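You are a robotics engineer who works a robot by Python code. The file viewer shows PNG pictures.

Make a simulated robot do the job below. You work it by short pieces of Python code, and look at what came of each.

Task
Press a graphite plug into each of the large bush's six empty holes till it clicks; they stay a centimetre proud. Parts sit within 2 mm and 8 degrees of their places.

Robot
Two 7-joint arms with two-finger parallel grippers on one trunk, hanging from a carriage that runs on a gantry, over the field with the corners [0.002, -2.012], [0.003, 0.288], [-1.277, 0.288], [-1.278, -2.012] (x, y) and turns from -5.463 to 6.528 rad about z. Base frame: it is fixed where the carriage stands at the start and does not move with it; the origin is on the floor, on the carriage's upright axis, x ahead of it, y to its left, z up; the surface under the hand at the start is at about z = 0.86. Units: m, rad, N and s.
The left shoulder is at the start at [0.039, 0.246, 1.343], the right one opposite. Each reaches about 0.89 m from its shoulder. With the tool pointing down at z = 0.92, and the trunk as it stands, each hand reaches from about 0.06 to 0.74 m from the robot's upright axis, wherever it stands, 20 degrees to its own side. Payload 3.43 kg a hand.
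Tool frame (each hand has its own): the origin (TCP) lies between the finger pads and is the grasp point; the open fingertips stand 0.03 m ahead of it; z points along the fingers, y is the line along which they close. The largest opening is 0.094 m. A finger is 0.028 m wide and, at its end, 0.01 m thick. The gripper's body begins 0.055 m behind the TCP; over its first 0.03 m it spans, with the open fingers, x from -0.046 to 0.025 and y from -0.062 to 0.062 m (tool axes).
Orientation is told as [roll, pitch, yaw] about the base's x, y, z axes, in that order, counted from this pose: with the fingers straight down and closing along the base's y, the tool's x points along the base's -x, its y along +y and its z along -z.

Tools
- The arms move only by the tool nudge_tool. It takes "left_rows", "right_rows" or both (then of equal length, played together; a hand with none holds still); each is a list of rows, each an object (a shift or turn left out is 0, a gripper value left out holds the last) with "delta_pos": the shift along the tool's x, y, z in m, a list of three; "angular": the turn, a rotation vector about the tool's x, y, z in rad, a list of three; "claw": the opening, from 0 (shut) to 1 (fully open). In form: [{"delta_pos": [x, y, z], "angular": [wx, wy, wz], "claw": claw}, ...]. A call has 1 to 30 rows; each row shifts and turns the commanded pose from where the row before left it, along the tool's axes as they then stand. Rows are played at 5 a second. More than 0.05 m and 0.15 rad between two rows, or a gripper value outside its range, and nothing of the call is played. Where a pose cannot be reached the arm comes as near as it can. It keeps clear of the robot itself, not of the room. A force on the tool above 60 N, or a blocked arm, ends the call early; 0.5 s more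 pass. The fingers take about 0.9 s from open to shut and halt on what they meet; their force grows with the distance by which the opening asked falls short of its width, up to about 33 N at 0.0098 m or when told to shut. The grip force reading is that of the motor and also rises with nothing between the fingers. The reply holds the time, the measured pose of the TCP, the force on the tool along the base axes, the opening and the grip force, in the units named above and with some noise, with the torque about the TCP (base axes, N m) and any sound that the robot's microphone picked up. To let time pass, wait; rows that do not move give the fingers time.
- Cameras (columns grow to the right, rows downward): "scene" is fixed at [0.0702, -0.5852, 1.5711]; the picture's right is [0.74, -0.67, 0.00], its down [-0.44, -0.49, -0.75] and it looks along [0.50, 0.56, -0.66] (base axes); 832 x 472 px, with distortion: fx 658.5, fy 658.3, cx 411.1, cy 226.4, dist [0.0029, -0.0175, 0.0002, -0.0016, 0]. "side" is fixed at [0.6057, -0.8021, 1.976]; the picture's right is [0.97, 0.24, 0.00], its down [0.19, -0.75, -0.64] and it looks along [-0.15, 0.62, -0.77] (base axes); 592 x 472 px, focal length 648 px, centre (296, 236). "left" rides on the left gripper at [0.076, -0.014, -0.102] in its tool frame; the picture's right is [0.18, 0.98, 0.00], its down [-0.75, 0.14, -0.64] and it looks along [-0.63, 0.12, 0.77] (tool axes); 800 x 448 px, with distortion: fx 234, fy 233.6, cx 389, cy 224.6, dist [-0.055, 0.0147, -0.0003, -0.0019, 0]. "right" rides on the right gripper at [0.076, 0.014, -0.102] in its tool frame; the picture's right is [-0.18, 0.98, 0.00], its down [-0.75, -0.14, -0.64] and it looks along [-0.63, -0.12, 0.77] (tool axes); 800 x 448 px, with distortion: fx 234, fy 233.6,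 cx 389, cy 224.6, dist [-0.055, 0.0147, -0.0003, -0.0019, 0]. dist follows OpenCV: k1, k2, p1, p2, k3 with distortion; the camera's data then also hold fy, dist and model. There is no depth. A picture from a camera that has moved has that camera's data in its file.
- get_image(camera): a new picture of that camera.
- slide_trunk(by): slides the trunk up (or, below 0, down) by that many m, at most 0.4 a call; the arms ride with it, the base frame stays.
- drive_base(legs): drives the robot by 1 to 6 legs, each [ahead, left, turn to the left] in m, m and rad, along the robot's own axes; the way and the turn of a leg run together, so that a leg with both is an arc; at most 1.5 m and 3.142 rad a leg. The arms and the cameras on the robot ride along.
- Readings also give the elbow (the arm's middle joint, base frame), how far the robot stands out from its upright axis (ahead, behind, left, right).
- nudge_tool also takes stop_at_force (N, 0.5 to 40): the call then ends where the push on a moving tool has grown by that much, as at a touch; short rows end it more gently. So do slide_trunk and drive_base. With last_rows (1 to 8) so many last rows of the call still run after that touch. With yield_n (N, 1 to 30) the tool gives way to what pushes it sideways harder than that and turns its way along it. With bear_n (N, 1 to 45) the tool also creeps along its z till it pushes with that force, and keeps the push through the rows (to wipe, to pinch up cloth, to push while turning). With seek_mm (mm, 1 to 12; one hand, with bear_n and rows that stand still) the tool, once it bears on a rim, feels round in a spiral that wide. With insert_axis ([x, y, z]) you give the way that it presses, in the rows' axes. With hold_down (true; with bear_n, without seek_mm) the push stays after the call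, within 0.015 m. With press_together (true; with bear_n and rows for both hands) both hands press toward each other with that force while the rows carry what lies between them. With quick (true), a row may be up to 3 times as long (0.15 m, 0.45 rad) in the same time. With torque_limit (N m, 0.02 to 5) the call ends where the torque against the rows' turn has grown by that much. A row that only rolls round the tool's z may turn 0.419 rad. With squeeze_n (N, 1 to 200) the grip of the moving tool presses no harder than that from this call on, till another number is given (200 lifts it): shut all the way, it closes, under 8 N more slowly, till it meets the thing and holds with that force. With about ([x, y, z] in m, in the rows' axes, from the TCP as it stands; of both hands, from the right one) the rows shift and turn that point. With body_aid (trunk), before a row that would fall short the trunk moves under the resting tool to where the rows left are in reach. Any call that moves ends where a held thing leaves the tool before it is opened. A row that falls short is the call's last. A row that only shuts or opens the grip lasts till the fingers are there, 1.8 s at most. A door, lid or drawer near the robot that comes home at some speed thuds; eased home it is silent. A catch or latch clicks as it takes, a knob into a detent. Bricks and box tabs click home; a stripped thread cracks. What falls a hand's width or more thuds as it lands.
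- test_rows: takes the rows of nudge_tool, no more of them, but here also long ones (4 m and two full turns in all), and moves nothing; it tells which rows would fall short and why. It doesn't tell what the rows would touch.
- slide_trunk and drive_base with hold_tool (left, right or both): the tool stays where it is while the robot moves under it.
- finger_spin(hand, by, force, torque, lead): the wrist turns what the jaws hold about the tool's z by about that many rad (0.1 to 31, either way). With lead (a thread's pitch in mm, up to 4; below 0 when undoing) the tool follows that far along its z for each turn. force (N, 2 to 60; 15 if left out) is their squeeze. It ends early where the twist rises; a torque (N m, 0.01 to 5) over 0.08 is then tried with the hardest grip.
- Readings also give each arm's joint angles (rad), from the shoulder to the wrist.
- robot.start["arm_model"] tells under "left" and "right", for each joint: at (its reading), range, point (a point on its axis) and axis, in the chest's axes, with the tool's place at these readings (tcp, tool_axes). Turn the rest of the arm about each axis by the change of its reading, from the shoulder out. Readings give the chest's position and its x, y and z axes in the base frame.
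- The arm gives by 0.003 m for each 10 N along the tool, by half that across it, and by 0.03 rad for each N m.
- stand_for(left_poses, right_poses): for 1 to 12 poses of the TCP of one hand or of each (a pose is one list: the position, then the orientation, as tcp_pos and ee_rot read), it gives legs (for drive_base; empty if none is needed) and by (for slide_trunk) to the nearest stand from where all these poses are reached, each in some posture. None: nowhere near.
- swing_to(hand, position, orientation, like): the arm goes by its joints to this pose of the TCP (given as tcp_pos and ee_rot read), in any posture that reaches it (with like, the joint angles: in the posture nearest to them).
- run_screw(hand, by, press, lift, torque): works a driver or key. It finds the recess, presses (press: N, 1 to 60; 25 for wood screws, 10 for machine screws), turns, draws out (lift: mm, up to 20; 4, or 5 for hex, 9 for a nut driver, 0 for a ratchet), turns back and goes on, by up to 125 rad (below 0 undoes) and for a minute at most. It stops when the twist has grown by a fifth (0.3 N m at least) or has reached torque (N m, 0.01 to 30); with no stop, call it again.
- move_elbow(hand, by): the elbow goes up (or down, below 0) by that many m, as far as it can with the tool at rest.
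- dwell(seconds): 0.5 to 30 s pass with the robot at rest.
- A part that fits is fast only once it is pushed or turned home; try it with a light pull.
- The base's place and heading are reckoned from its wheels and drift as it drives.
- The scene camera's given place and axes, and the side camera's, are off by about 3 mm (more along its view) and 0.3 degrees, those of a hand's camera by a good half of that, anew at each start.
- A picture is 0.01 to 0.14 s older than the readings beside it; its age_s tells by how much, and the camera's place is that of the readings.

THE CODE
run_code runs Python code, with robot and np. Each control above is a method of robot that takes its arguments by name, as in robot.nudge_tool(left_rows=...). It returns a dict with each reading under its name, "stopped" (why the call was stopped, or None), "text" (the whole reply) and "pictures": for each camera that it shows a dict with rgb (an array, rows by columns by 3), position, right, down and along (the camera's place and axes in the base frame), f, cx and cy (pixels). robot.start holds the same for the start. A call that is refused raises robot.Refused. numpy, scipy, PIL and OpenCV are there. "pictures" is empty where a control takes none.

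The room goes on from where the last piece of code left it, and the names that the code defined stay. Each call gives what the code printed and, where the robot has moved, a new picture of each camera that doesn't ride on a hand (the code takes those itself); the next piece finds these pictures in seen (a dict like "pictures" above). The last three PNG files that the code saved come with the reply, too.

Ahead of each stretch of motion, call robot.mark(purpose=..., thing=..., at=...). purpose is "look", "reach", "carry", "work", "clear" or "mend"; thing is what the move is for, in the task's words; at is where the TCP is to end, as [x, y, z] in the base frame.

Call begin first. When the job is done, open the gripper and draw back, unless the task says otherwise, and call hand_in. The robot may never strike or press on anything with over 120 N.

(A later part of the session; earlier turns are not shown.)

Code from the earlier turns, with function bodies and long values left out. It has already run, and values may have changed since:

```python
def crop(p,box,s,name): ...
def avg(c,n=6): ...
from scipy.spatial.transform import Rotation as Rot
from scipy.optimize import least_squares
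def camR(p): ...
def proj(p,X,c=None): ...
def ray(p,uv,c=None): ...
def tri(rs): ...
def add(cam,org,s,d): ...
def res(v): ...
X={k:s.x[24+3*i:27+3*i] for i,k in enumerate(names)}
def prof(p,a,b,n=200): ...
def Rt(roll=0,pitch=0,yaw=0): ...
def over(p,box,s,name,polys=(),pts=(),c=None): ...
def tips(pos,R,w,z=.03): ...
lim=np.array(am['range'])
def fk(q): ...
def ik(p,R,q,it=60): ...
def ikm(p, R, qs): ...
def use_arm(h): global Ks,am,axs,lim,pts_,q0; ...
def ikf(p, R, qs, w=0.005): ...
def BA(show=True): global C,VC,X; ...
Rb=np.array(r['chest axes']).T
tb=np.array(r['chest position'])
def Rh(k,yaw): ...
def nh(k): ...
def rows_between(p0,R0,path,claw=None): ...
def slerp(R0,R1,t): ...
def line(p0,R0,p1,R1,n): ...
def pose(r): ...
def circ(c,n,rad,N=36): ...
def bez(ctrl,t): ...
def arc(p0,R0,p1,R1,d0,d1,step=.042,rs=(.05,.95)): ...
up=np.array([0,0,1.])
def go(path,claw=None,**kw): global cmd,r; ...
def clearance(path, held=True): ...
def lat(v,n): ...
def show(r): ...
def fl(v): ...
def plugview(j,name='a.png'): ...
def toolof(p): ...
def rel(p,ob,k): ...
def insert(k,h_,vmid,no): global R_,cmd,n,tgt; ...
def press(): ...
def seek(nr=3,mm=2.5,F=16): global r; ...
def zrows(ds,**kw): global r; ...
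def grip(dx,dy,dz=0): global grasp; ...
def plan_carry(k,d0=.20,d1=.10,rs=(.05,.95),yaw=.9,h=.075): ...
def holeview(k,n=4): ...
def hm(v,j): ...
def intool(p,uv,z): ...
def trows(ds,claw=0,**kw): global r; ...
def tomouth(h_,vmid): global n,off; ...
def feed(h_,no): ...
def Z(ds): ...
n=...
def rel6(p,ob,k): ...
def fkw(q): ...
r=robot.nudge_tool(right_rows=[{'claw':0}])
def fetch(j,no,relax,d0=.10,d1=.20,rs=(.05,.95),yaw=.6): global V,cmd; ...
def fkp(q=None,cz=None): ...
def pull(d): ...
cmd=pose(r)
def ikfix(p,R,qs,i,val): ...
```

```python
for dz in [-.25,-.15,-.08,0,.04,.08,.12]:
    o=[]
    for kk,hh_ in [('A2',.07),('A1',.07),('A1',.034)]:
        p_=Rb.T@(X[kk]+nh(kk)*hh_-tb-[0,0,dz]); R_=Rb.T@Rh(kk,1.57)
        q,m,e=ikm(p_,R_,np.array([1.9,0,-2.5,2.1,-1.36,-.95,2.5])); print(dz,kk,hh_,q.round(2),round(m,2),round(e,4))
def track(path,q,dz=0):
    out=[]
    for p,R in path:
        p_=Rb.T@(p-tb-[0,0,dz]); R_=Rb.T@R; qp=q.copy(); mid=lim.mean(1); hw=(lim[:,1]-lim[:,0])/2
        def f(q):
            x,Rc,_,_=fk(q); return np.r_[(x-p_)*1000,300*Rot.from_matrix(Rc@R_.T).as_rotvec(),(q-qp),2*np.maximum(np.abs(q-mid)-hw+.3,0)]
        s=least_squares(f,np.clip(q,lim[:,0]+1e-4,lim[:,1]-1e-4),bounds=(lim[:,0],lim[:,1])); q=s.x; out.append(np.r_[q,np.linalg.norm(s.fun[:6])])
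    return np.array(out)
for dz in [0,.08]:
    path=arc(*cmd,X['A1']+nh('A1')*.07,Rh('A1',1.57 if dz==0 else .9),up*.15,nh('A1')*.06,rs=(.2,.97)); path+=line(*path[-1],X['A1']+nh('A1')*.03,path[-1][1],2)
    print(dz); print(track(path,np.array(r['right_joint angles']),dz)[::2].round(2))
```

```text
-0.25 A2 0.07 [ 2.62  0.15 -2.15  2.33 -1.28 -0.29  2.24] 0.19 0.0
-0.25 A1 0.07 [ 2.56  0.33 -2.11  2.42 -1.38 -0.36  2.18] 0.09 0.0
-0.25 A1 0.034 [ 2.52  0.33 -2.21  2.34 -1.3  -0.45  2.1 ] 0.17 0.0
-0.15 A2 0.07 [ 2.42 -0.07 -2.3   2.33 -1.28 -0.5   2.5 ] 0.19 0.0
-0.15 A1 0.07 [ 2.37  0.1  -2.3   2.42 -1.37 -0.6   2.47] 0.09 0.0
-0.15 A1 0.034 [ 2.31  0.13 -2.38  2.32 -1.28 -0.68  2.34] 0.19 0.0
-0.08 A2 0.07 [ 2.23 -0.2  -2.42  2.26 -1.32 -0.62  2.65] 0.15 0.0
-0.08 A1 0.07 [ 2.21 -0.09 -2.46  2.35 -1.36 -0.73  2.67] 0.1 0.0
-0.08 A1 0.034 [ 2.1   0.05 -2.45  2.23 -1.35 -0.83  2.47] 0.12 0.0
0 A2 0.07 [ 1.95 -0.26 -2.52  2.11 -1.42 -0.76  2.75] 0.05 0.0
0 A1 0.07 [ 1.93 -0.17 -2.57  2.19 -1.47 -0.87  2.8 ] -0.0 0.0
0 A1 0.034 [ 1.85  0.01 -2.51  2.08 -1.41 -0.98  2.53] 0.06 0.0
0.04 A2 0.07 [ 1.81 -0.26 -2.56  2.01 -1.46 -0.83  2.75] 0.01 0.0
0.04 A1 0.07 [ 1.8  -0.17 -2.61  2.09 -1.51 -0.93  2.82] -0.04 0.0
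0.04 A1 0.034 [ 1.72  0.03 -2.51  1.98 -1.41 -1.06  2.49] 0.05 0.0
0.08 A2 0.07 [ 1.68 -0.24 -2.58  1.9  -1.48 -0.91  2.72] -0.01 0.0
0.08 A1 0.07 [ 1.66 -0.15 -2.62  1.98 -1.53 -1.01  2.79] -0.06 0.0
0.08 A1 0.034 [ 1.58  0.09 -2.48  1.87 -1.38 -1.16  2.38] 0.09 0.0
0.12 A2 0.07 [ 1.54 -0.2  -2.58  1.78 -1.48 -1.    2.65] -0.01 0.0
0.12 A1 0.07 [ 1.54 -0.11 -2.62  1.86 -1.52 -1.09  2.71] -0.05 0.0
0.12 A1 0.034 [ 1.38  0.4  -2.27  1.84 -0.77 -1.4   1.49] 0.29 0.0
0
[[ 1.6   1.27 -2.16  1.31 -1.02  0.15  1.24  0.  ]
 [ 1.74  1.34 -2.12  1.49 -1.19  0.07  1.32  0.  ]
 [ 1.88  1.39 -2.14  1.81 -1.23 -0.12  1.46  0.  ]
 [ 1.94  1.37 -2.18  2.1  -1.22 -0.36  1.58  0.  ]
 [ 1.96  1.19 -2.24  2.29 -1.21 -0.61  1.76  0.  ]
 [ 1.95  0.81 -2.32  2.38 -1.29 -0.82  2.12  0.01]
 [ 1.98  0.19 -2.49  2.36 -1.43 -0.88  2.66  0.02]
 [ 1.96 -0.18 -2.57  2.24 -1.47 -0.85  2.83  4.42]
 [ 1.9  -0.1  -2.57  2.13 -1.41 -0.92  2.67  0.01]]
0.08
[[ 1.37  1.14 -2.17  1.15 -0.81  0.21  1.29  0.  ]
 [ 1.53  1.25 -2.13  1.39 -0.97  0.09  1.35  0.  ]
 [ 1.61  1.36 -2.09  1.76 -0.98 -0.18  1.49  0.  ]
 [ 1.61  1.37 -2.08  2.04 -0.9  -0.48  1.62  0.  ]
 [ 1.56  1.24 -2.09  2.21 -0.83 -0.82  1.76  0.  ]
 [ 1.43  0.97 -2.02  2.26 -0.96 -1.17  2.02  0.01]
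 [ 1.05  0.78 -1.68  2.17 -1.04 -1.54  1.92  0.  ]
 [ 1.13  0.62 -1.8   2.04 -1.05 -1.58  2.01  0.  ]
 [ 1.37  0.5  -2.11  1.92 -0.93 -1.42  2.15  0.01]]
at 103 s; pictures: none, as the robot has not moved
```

```python
for dz in [.08,.11,.14]:
  for kk in ['A2','A1']:
    for yaw in [.9,1.2]:
        path=arc(*cmd,X[kk]+nh(kk)*.075-[0,0,dz],Rh(kk,yaw),np.array([0,.08,.04]),nh(kk)*.06,rs=(.1,.95))
        path+=line(*path[-1],X[kk]+nh(kk)*.028-[0,0,dz],Rh(kk,yaw),2)
        T=track(path,np.array(r['right_joint angles']))
        print(dz,kk,yaw,len(path),robot.test_rows(right_rows=rows_between(*cmd,path))['text'][:110],T[-3].round(2),T[-1].round(2))
```

```text
0.08 A2 0.9 17 every row is in reach [ 1.56  0.08 -2.33  1.89 -1.47 -1.13  3.   25.41] [ 1.46  0.14 -2.26  1.76 -1.42 -1.22  2.84  0.02]
0.08 A2 1.2 17 every row is in reach [ 1.67 -0.17 -2.53  1.91 -1.47 -0.94  3.   10.  ] [ 1.57 -0.01 -2.44  1.77 -1.36 -1.08  2.71  0.01]
0.08 A1 0.9 16 every row is in reach [ 1.17  0.65 -1.86  2.07 -0.85 -1.59  1.86  0.  ] [ 1.37  0.53 -2.13  1.93 -0.76 -1.43  1.99  0.  ]
0.08 A1 1.2 16 every row is in reach [ 1.07  0.63 -1.73  2.05 -1.13 -1.61  1.73  0.  ] [ 1.38  0.48 -2.13  1.91 -0.97 -1.41  1.9   0.01]
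0.11 A2 0.9 17 every row is in reach [ 1.07  0.47 -1.79  1.89 -1.07 -1.61  2.05  0.  ] [ 1.29  0.36 -2.09  1.75 -0.91 -1.41  2.15  0.  ]
0.11 A2 1.2 17 every row is in reach [ 1.05  0.46 -1.76  1.88 -1.16 -1.62  1.81  0.  ] [ 1.3   0.34 -2.1   1.74 -0.97 -1.4   1.91  0.  ]
0.11 A1 0.9 16 every row is in reach [ 1.3   0.57 -2.14  2.02 -0.54 -1.55  1.78  0.  ] [ 1.38  0.48 -2.27  1.87 -0.48 -1.41  1.84  0.  ]
0.11 A1 1.2 16 every row is in reach [ 1.23  0.56 -2.02  1.99 -0.85 -1.56  1.7   0.  ] [ 1.39  0.43 -2.26  1.85 -0.73 -1.39  1.8   0.  ]
0.14 A2 0.9 17 every row is in reach [ 1.18  0.42 -2.04  1.85 -0.72 -1.55  1.92  0.  ] [ 1.28  0.33 -2.2   1.7  -0.63 -1.4   1.97  0.  ]
0.14 A2 1.2 17 every row is in reach [ 1.14  0.39 -1.96  1.81 -1.04 -1.56  1.88  0.  ] [ 1.31  0.27 -2.23  1.67 -0.86 -1.36  1.93  0.  ]
0.14 A1 0.9 16 every row is in reach [ 1.32  0.49 -2.28  1.94 -0.38 -1.52  1.76  0.  ] [ 1.36  0.42 -2.36  1.79 -0.35 -1.39  1.82  0.  ]
0.14 A1 1.2 16 every row is in reach [ 1.3   0.48 -2.23  1.93 -0.58 -1.52  1.62  0.  ] [ 1.37  0.39 -2.36  1.78 -0.5  -1.38  1.67  0.01]
at 103 s; pictures: scene, side
```

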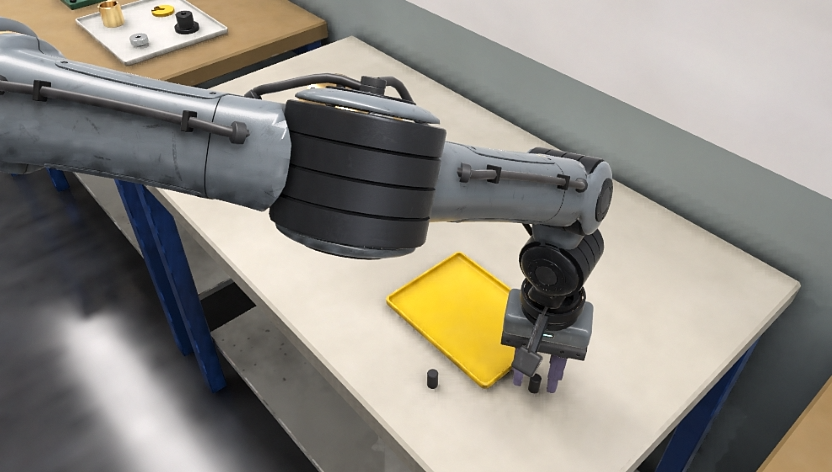

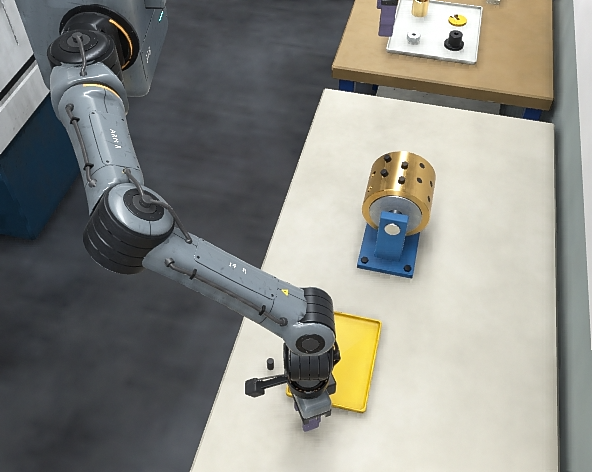

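```python
k='A2'
if grip(.0002,0,.0018):
    gh=(fkp()-X['p3']*1000); print('grip5',gh)
    robot.mark(purpose='carry',thing='graphite plug 5',at=fl(X[k]+nh(k)*.053))
    r=robot.slide_trunk(by=.13); show(r); cmd=pose(r)
    path=plan_carry(k,d0=np.array([0,.08,.03]),d1=.06,rs=(.1,.95),h=.076)
    if path and not r['stopped']:
        go(path,0); H5=holeview(k); print(r['right_elbow'],r['chest position'])
```

```text
{'clock': 104.3, 'tcp_pos': [0.5072, -0.3211, 0.9086], 'ft_force': [0.2, 0.1, 0.5], 'grip_width': 0.0122, 'grasp_force': 33.1, 'joint angles': [1.564, 1.25, -2.168, 1.276, -0.986, 0.164, 1.246], 'stopped': None}
err [ 0.5618 -1.4854  2.2002] [0. 0. 0.]
grip5 [-0.4217 -0.4267 25.5838]
{'clock': 106.5, 'tcp_pos': [0.5075, -0.3212, 1.0379], 'ft_force': [-0.5, -1.0, -0.2], 'grip_width': 0.0126, 'grasp_force': 32.9, 'joint angles': [1.573, 1.248, -2.182, 1.276, -0.981, 0.168, 1.248], 'stopped': None}
[310. 286. 256. 228. 205. 179. 154. 127.  96.  70.  47.  39.  37.  29.  18.]
every row is in reach
{'clock': 110.0, 'tcp_pos': [0.4661, 0.1802, 1.0481], 'ft_force': [-0.8, -0.4, 0.5], 'grip_width': 0.0126, 'grasp_force': 33.4, 'joint angles': [1.147, 0.435, -1.957, 1.859, -0.866, -1.574, 1.991], 'stopped': None}
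err [-0.9993  1.4576 -0.5182] [ 0.0019 -0.002   0.0022]
[0.3753, -0.0928, 1.3271] [-0.017, 0.1985, 1.4737]
at 110 s; pictures: scene, side, a.png, b.png
```

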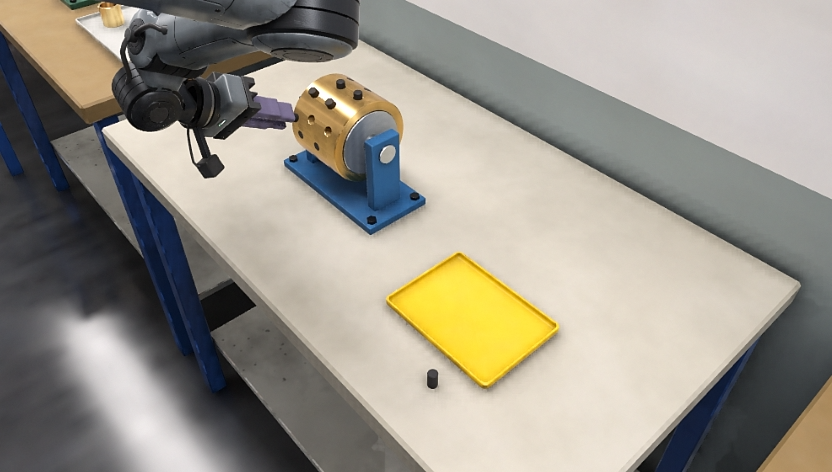

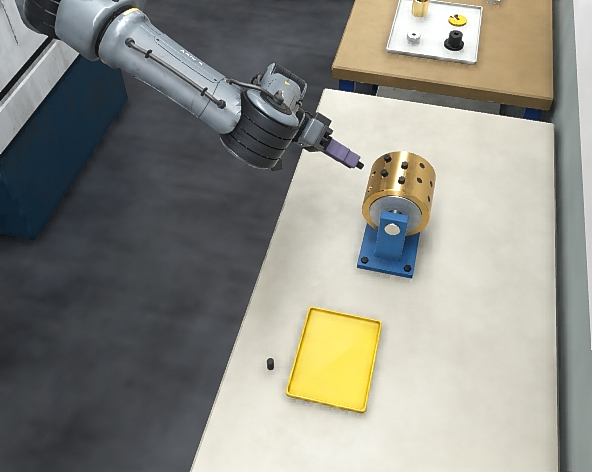

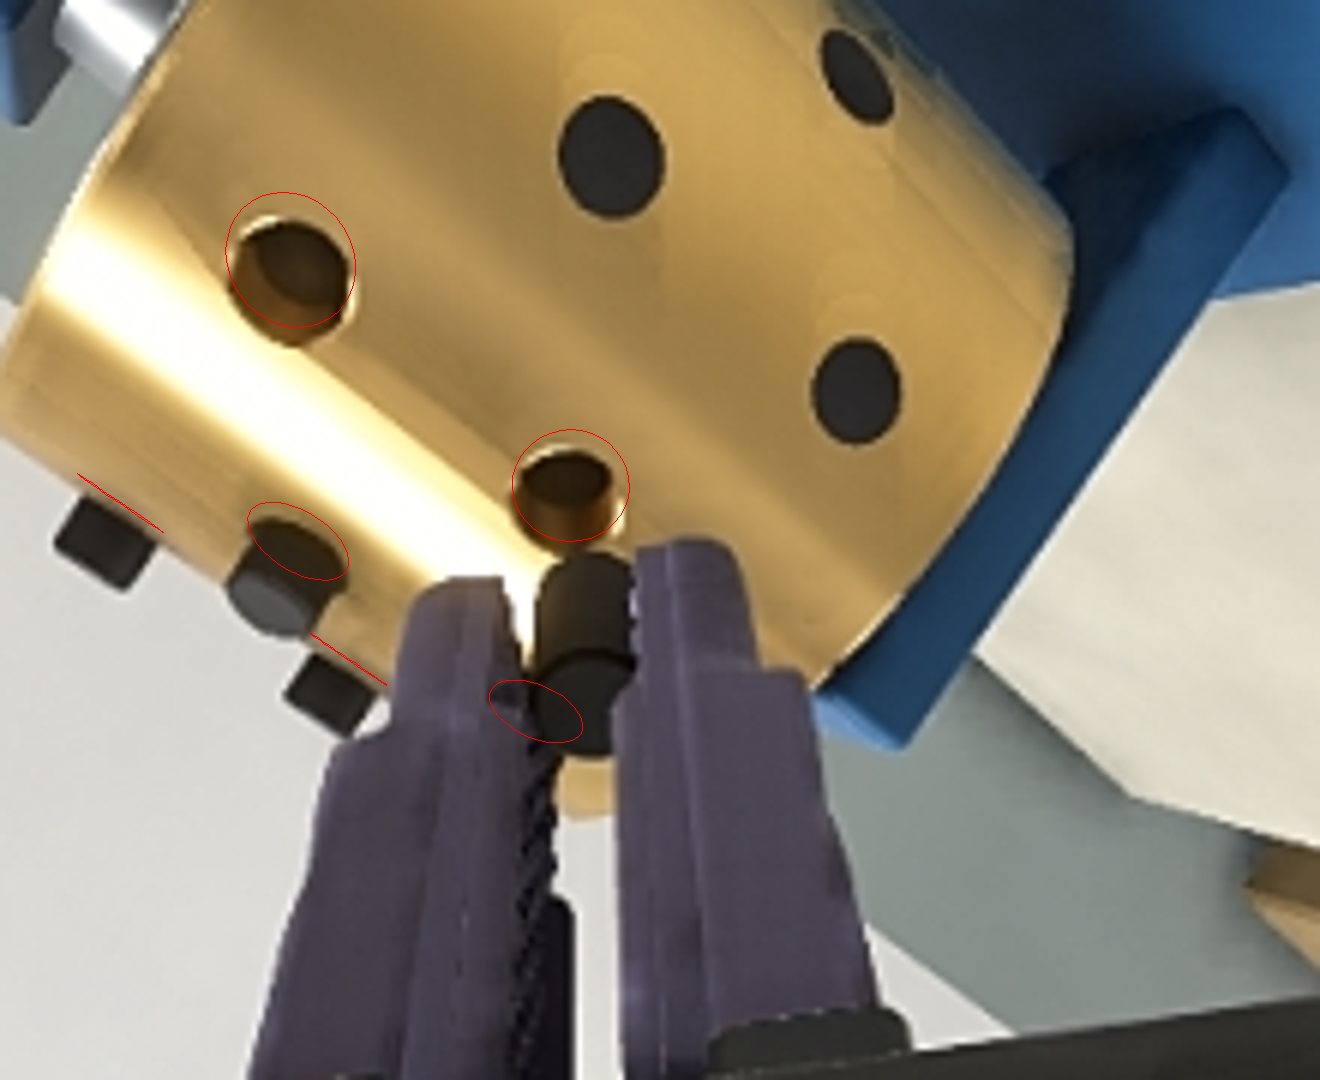

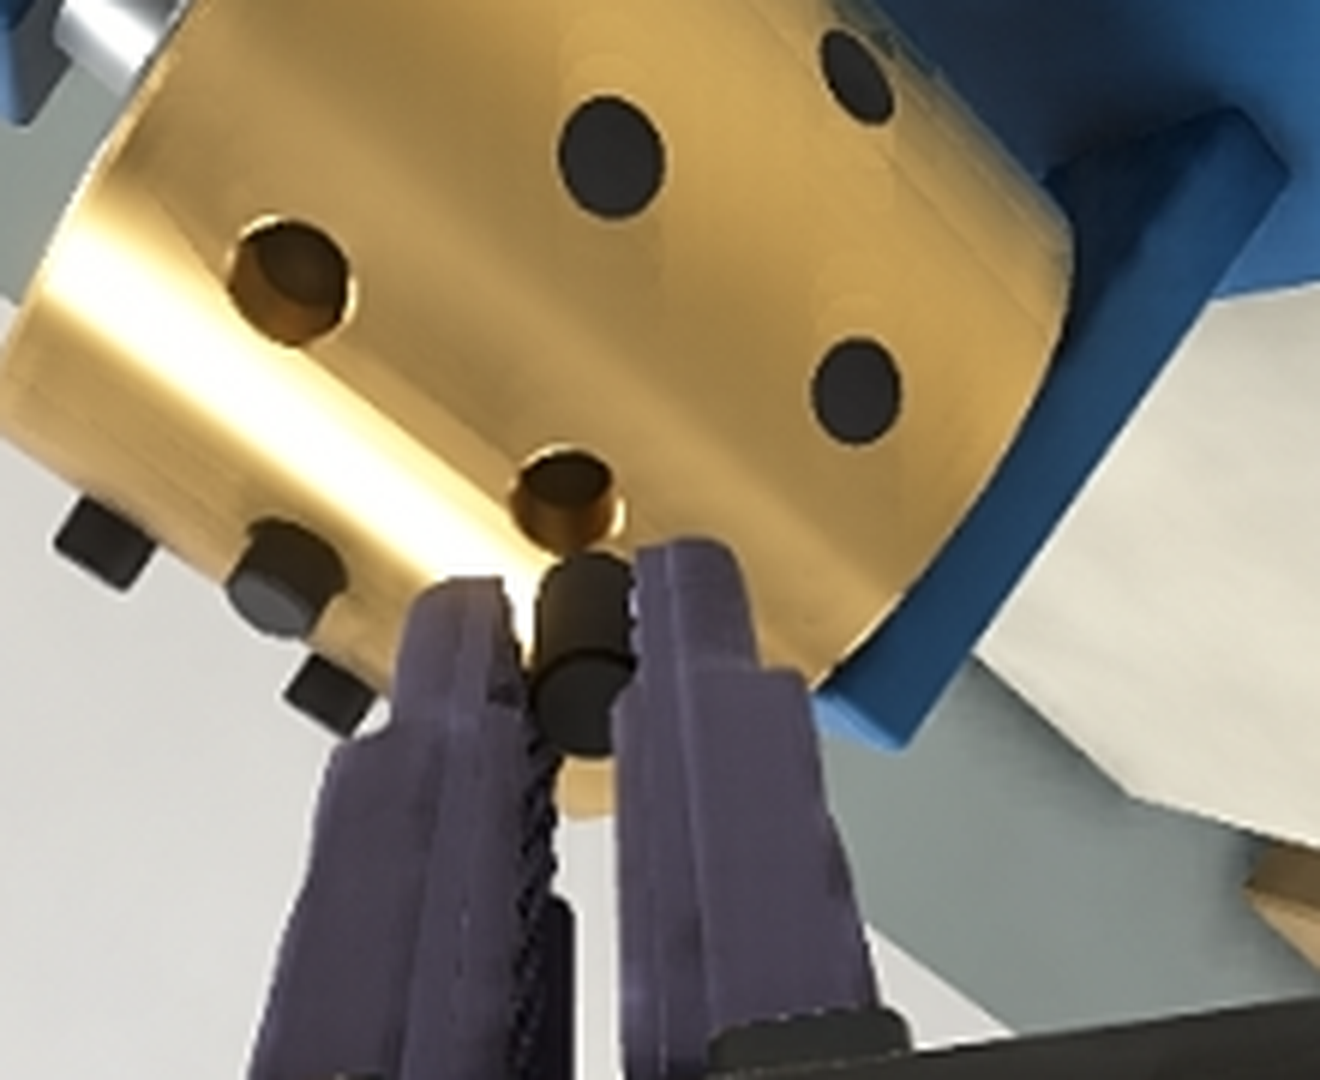

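```python
ob=dict(A1=(293,280),A2=(568,499),Z1=(612,157),Z2=(857,391),Y2=(858,77))
h_,rs_=rel6(H5,ob,k); print(h_,rs_)
tomouth(h_-[0,0,.002],662.7)
Hm=holeview(k,3)
```

```text
[ 0.     -0.0032  0.0787] [-0.1  0.8 -0.2  1.1  0.5 -0.5  0.4 -1.  -0.6 -0.5]
move [ 0.856  -3.352  25.2293]
{'clock': 111.0, 'tcp_pos': [0.4894, 0.1771, 1.0385], 'ft_force': [0.0, -0.4, -0.8], 'grip_width': 0.0126, 'grasp_force': 32.9, 'joint angles': [1.241, 0.387, -2.075, 1.792, -0.824, -1.477, 2.051], 'stopped': None}
tcp-hole 0.0516 [ 1.1939 -1.6424  2.0678] push -0.4 Ftool [0.7 0.3 0.4]
at 111 s; pictures: scene, side, a.png, b.png
```

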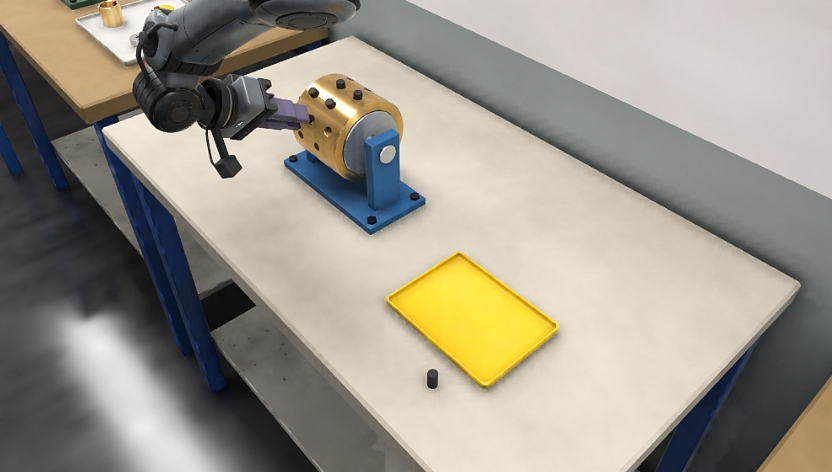

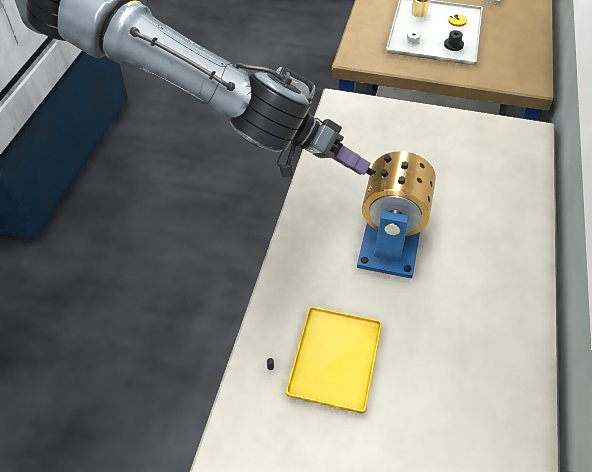

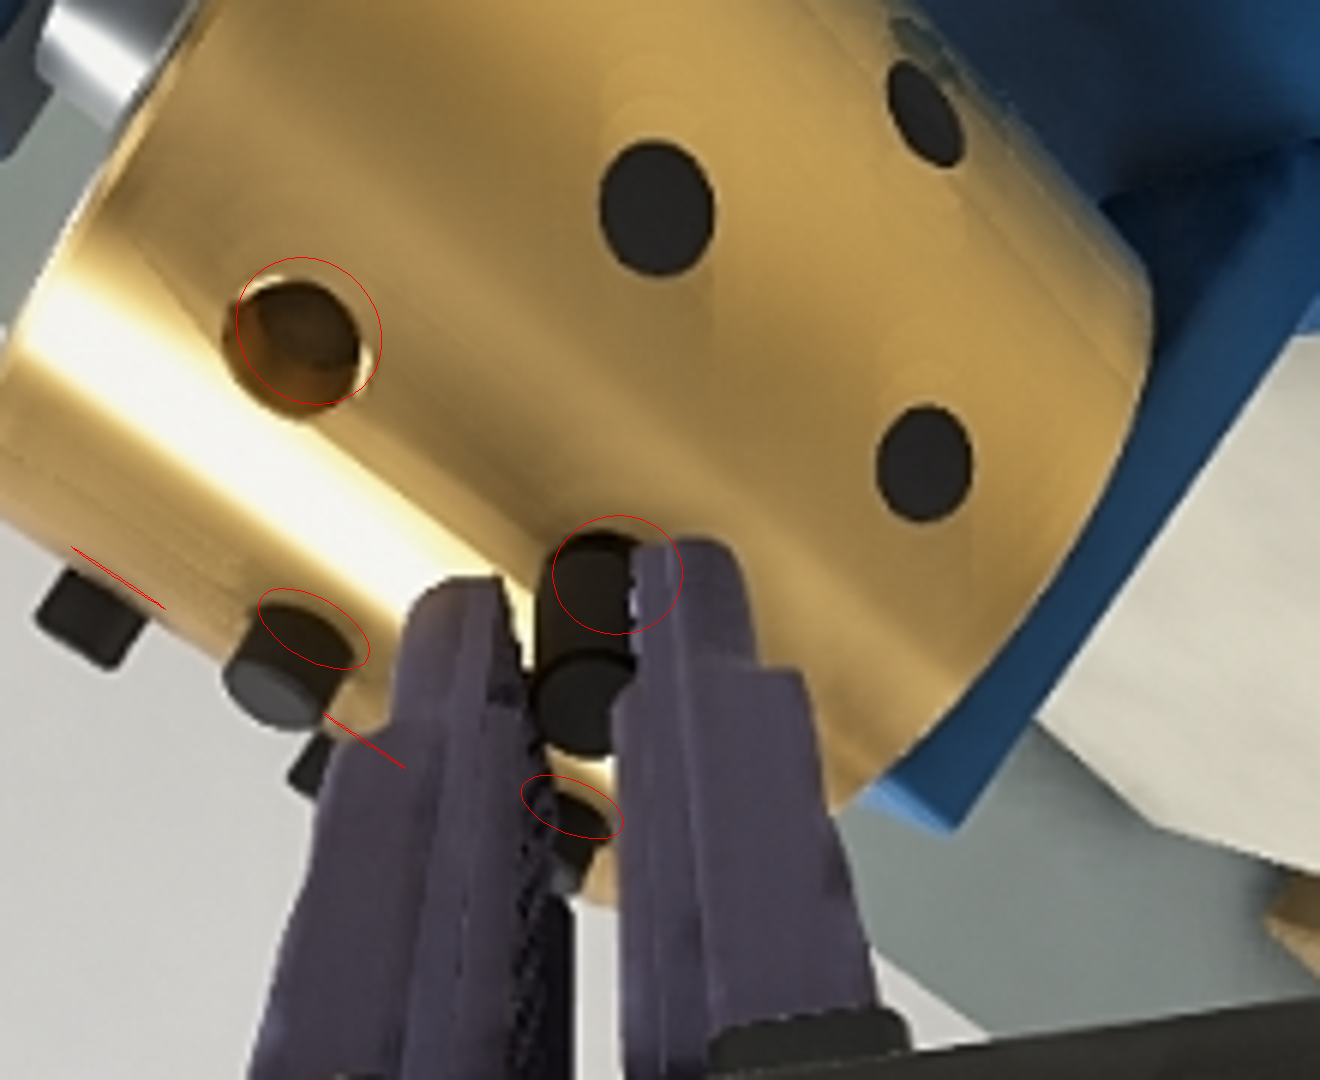

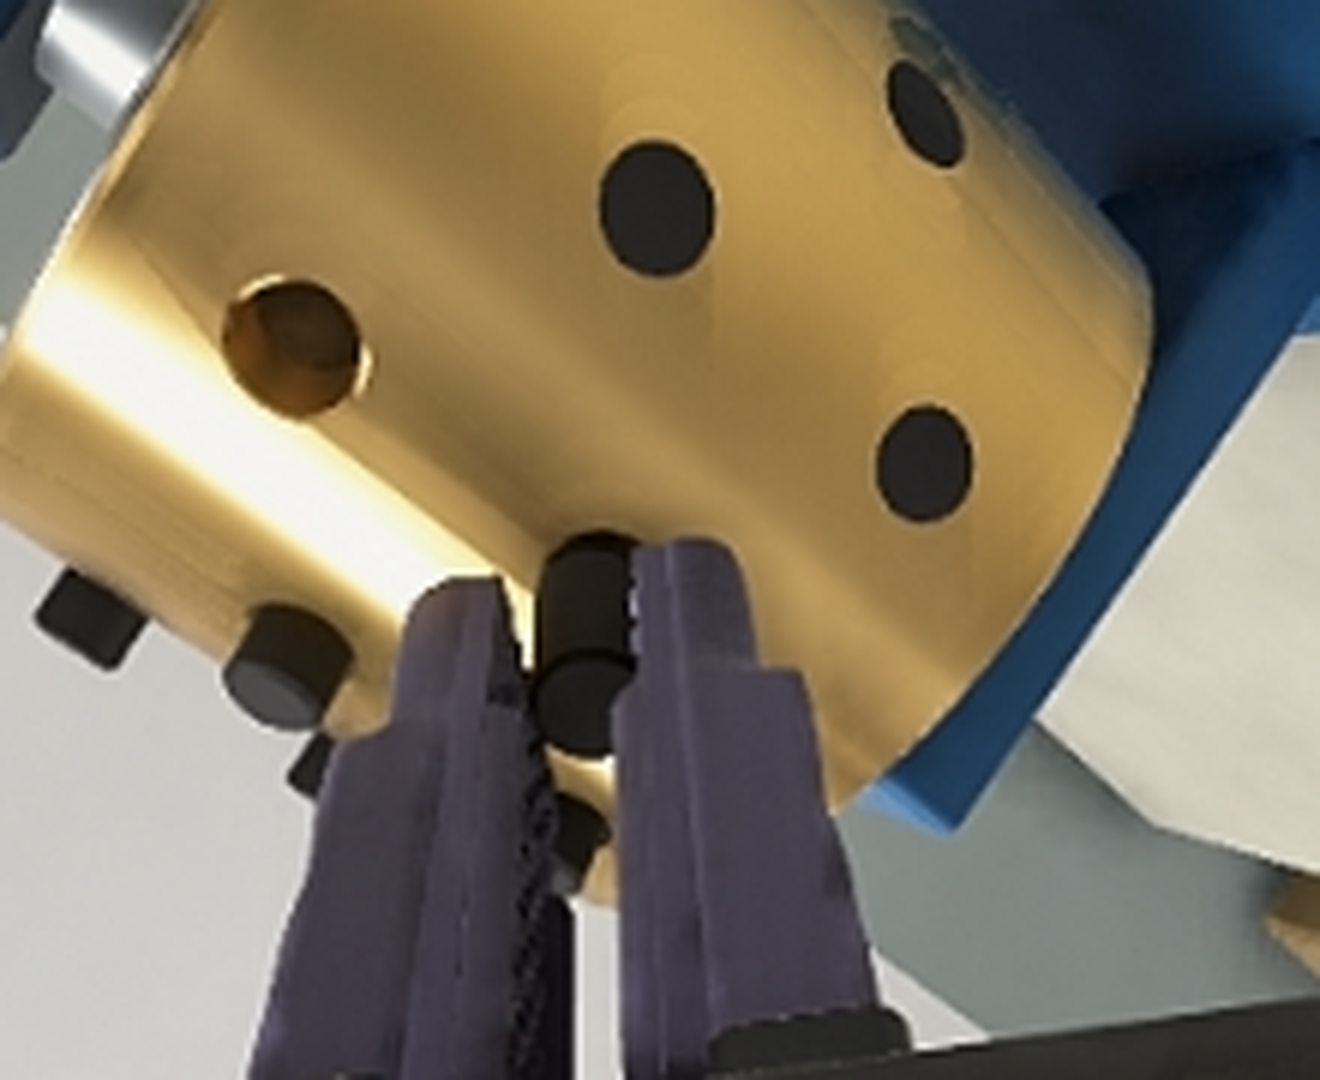

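```python
ob=dict(A1=(296,347),Z1=(657,208),Z2=(925,463),Y2=(926,113))
h_,rs_=rel6(Hm,ob,k); d=h_-off; print(d*1000,rs_)
robot.mark(purpose='work',thing='graphite plug 5',at=fl(X[k]+n*.035))
if np.hypot(d[0],d[1])>.0006: trows([[d[0]*.9,d[1]*.9,.0015]])
seek(F=18); print(fkp())
Hx=holeview(k,2)
```

```text
[-0.0656  1.074   1.5926] [-0.2  0.7  0.4 -0.6  0.4 -0.3 -0.5  0.1]
{'clock': 111.6, 'tcp_pos': [0.4898, 0.1781, 1.0366], 'ft_force': [0.9, -1.0, 0.7], 'grip_width': 0.0126, 'grasp_force': 33.2, 'joint angles': [1.244, 0.38, -2.087, 1.784, -0.817, -1.47, 2.054], 'stopped': None}
tcp-hole 0.0503 [ 0.4711 -0.6424  0.816 ] push -0.4 Ftool [ 0.1 -1.4  0.4]
{'clock': 114.5, 'tcp_pos': [0.5044, 0.1782, 1.0297], 'ft_force': [-3.2, -0.4, -1.3], 'grip_width': 0.0126, 'grasp_force': 33.1, 'joint angles': [1.274, 0.347, -2.14, 1.728, -0.771, -1.429, 2.059], 'heard': 'snap', 'stopped': 'stopped in row 3 (right hand): it sank and bears again, or is held from two sides; the commanded pose is now the measured one'}
  >> the right tool went since the first touch: [0.0128, 0.0005, -0.0068]
  >> stopped in row 3 (right hand): it sank and bears again, or is held from two sides; the commanded pose is now the measured one
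tcp-hole 0.03423756768858699 [ 1.1333 -0.5424  1.963 ] push 2.1212812921102033
[ 505.267   177.9601 1029.6852]
at 114 s; pictures: scene, side, a.png, b.png
```

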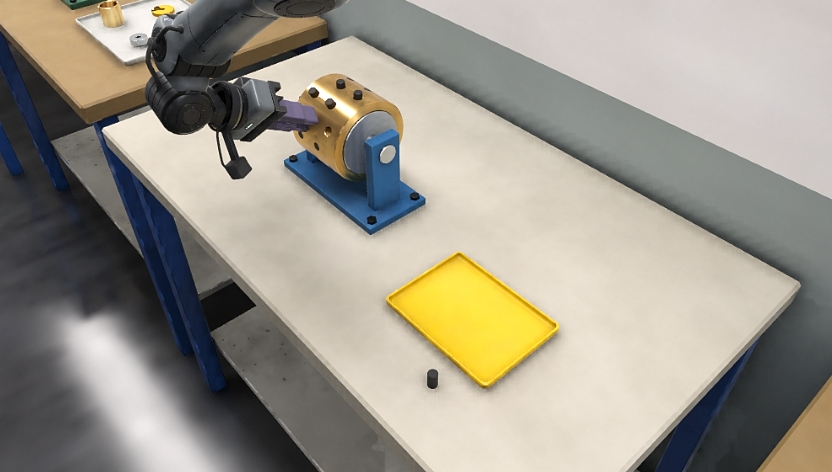

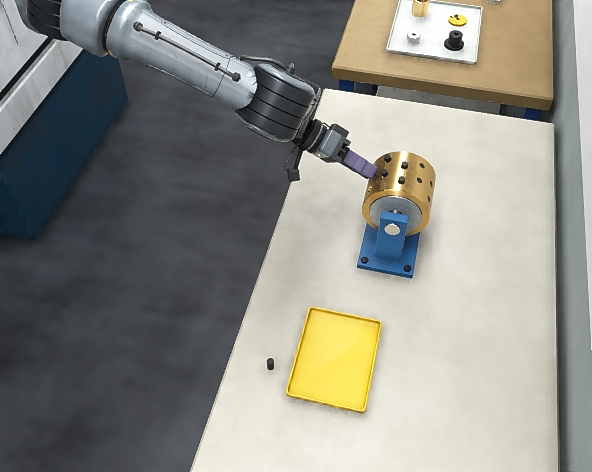

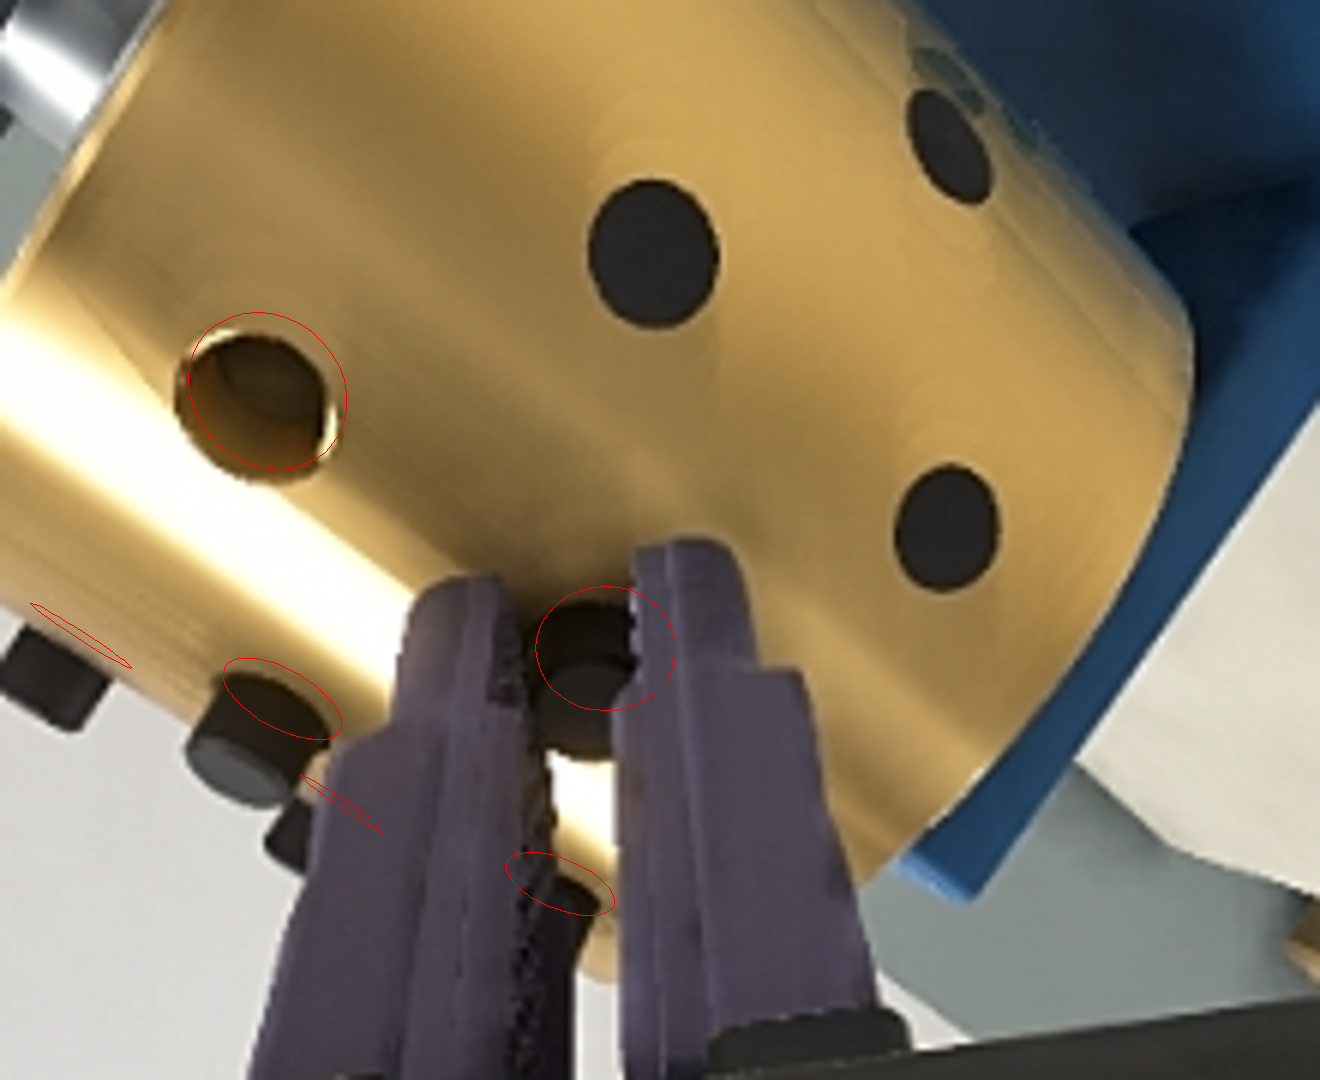

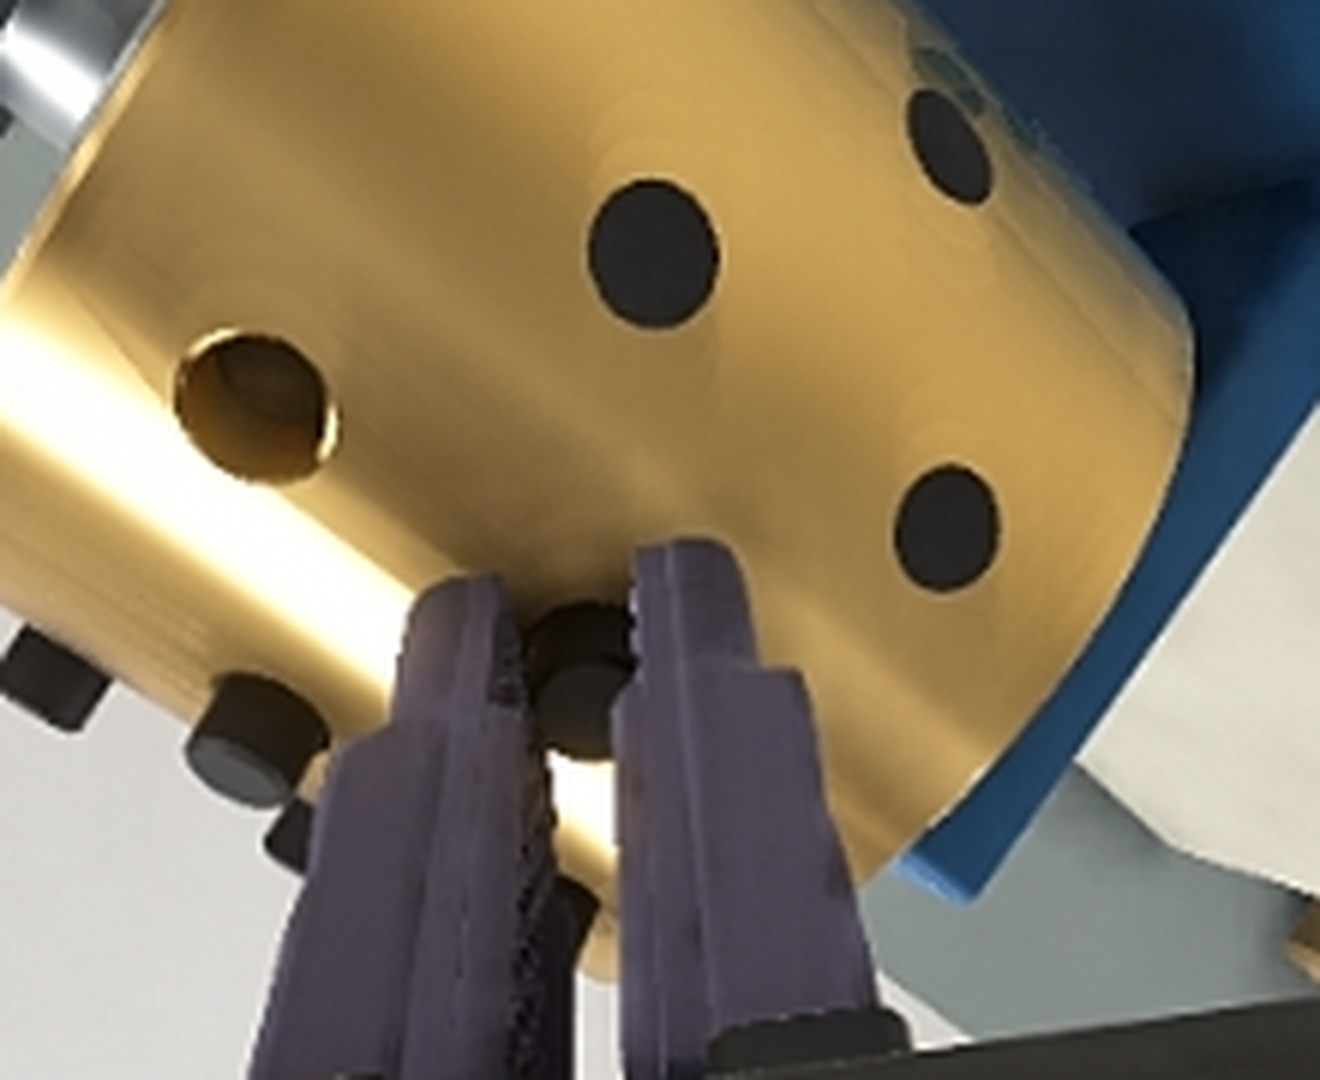

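```python
print(rel6(Hx,dict(A1=(256,406),Z1=(654,253),Z2=(947,528),Y2=(949,146)),k))
f=pull(.0011)
```

```text
(array([-0.0009,  0.0002,  0.0352]), array([-0.1,  0.7,  0.1, -0.3,  0.1, -0.5, -0.1, -0. ]))
{'clock': 115.1, 'tcp_pos': [0.5044, 0.1782, 1.0297], 'ft_force': [-0.7, -1.3, -3.2], 'grip_width': 0.0126, 'grasp_force': 33.0, 'joint angles': [1.269, 0.347, -2.133, 1.726, -0.775, -1.431, 2.056], 'stopped': None}
tcp-hole 0.0342 [ 1.1333 -0.5424  1.963 ] push -1.0 Ftool [3.  1.6 1. ]
mean pull -0.8137822173508933 [-0.7, -1.4, -2.84] [ 504.8905  178.7681 1029.5907]
at 115 s; pictures: scene, side
```

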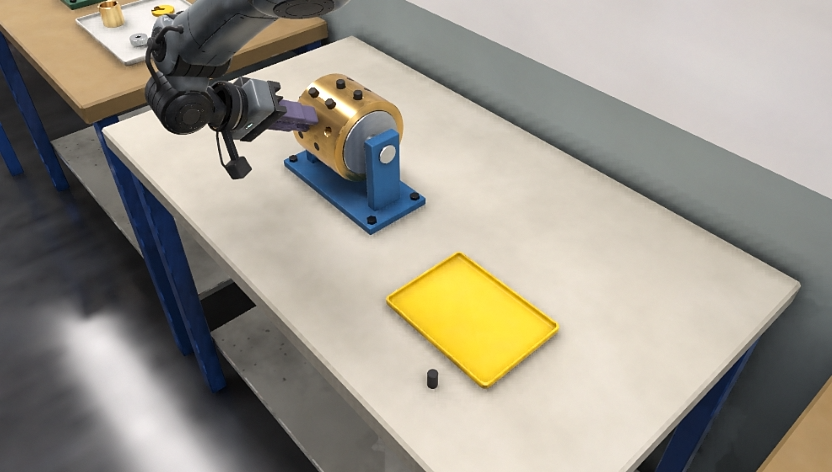

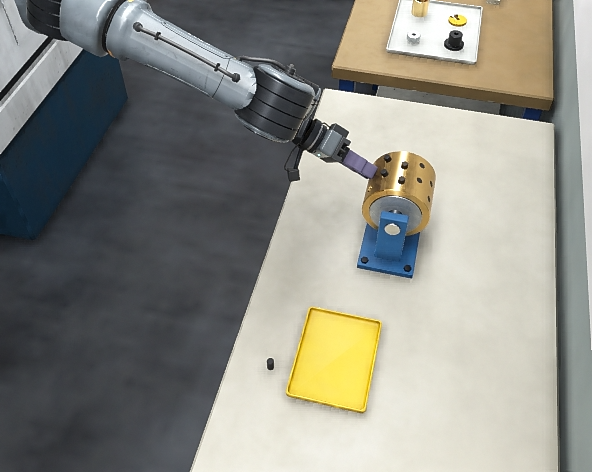

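```python
trows([[.0004,.0002,-.0005],[0,0,0],[0,0,0]]); f=np.array(r['right_mean force'])@n; print(f,r['right_mean force'],fkp())
if 'heard' not in r and f<-1.3:
    X['p2']=X['p2']+[0,0,.001]
    fetch('p2',6,.0013,d0=.10,d1=.15,rs=(.1,.9))
    X['p2']=X['p2']-[0,0,.001]
    print(fkp()-X['p2']*1000)
```

```text
{'clock': 115.8, 'tcp_pos': [0.5044, 0.1782, 1.0298], 'ft_force': [0.8, -0.3, -4.2], 'grip_width': 0.0126, 'grasp_force': 33.5, 'joint angles': [1.271, 0.347, -2.136, 1.728, -0.773, -1.431, 2.058], 'stopped': None}
tcp-hole 0.0343 [ 1.1766 -0.5424  2.038 ] push -2.8 Ftool [2.3 2.4 2.8]
-2.318564064605511 [0.16, 0.02, -4.36] [ 504.6432  178.629  1029.7648]
[  7.  30.  47.  60.  76. 104. 137. 172. 190. 212. 234. 251. 260. 261.]
every row is in reach
{'clock': 116.8, 'tcp_pos': [0.5043, 0.1797, 1.0295], 'ft_force': [0.4, -0.5, 1.1], 'grip_width': 0.0306, 'grasp_force': 0.0, 'joint angles': [1.276, 0.344, -2.147, 1.728, -0.764, -1.433, 2.065], 'stopped': None}
{'clock': 120.0, 'tcp_pos': [0.4175, -0.2328, 0.9089], 'ft_force': [-0.2, -0.2, 0.2], 'grip_width': 0.0306, 'grasp_force': 0.2, 'joint angles': [1.178, 1.19, -2.103, 1.487, -0.668, -0.08, 1.468], 'stopped': None}
err [ 1.3209 -2.4782  0.8736] [-0.0047  0.0016  0.002 ]
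cam-derived [ 1.8792 -2.1786  2.0537] fk [ 2.3603 -2.6873  2.1599]
[ 2.3603 -2.6873 27.8599]
at 120 s; pictures: scene, side, a.png, b.png
```

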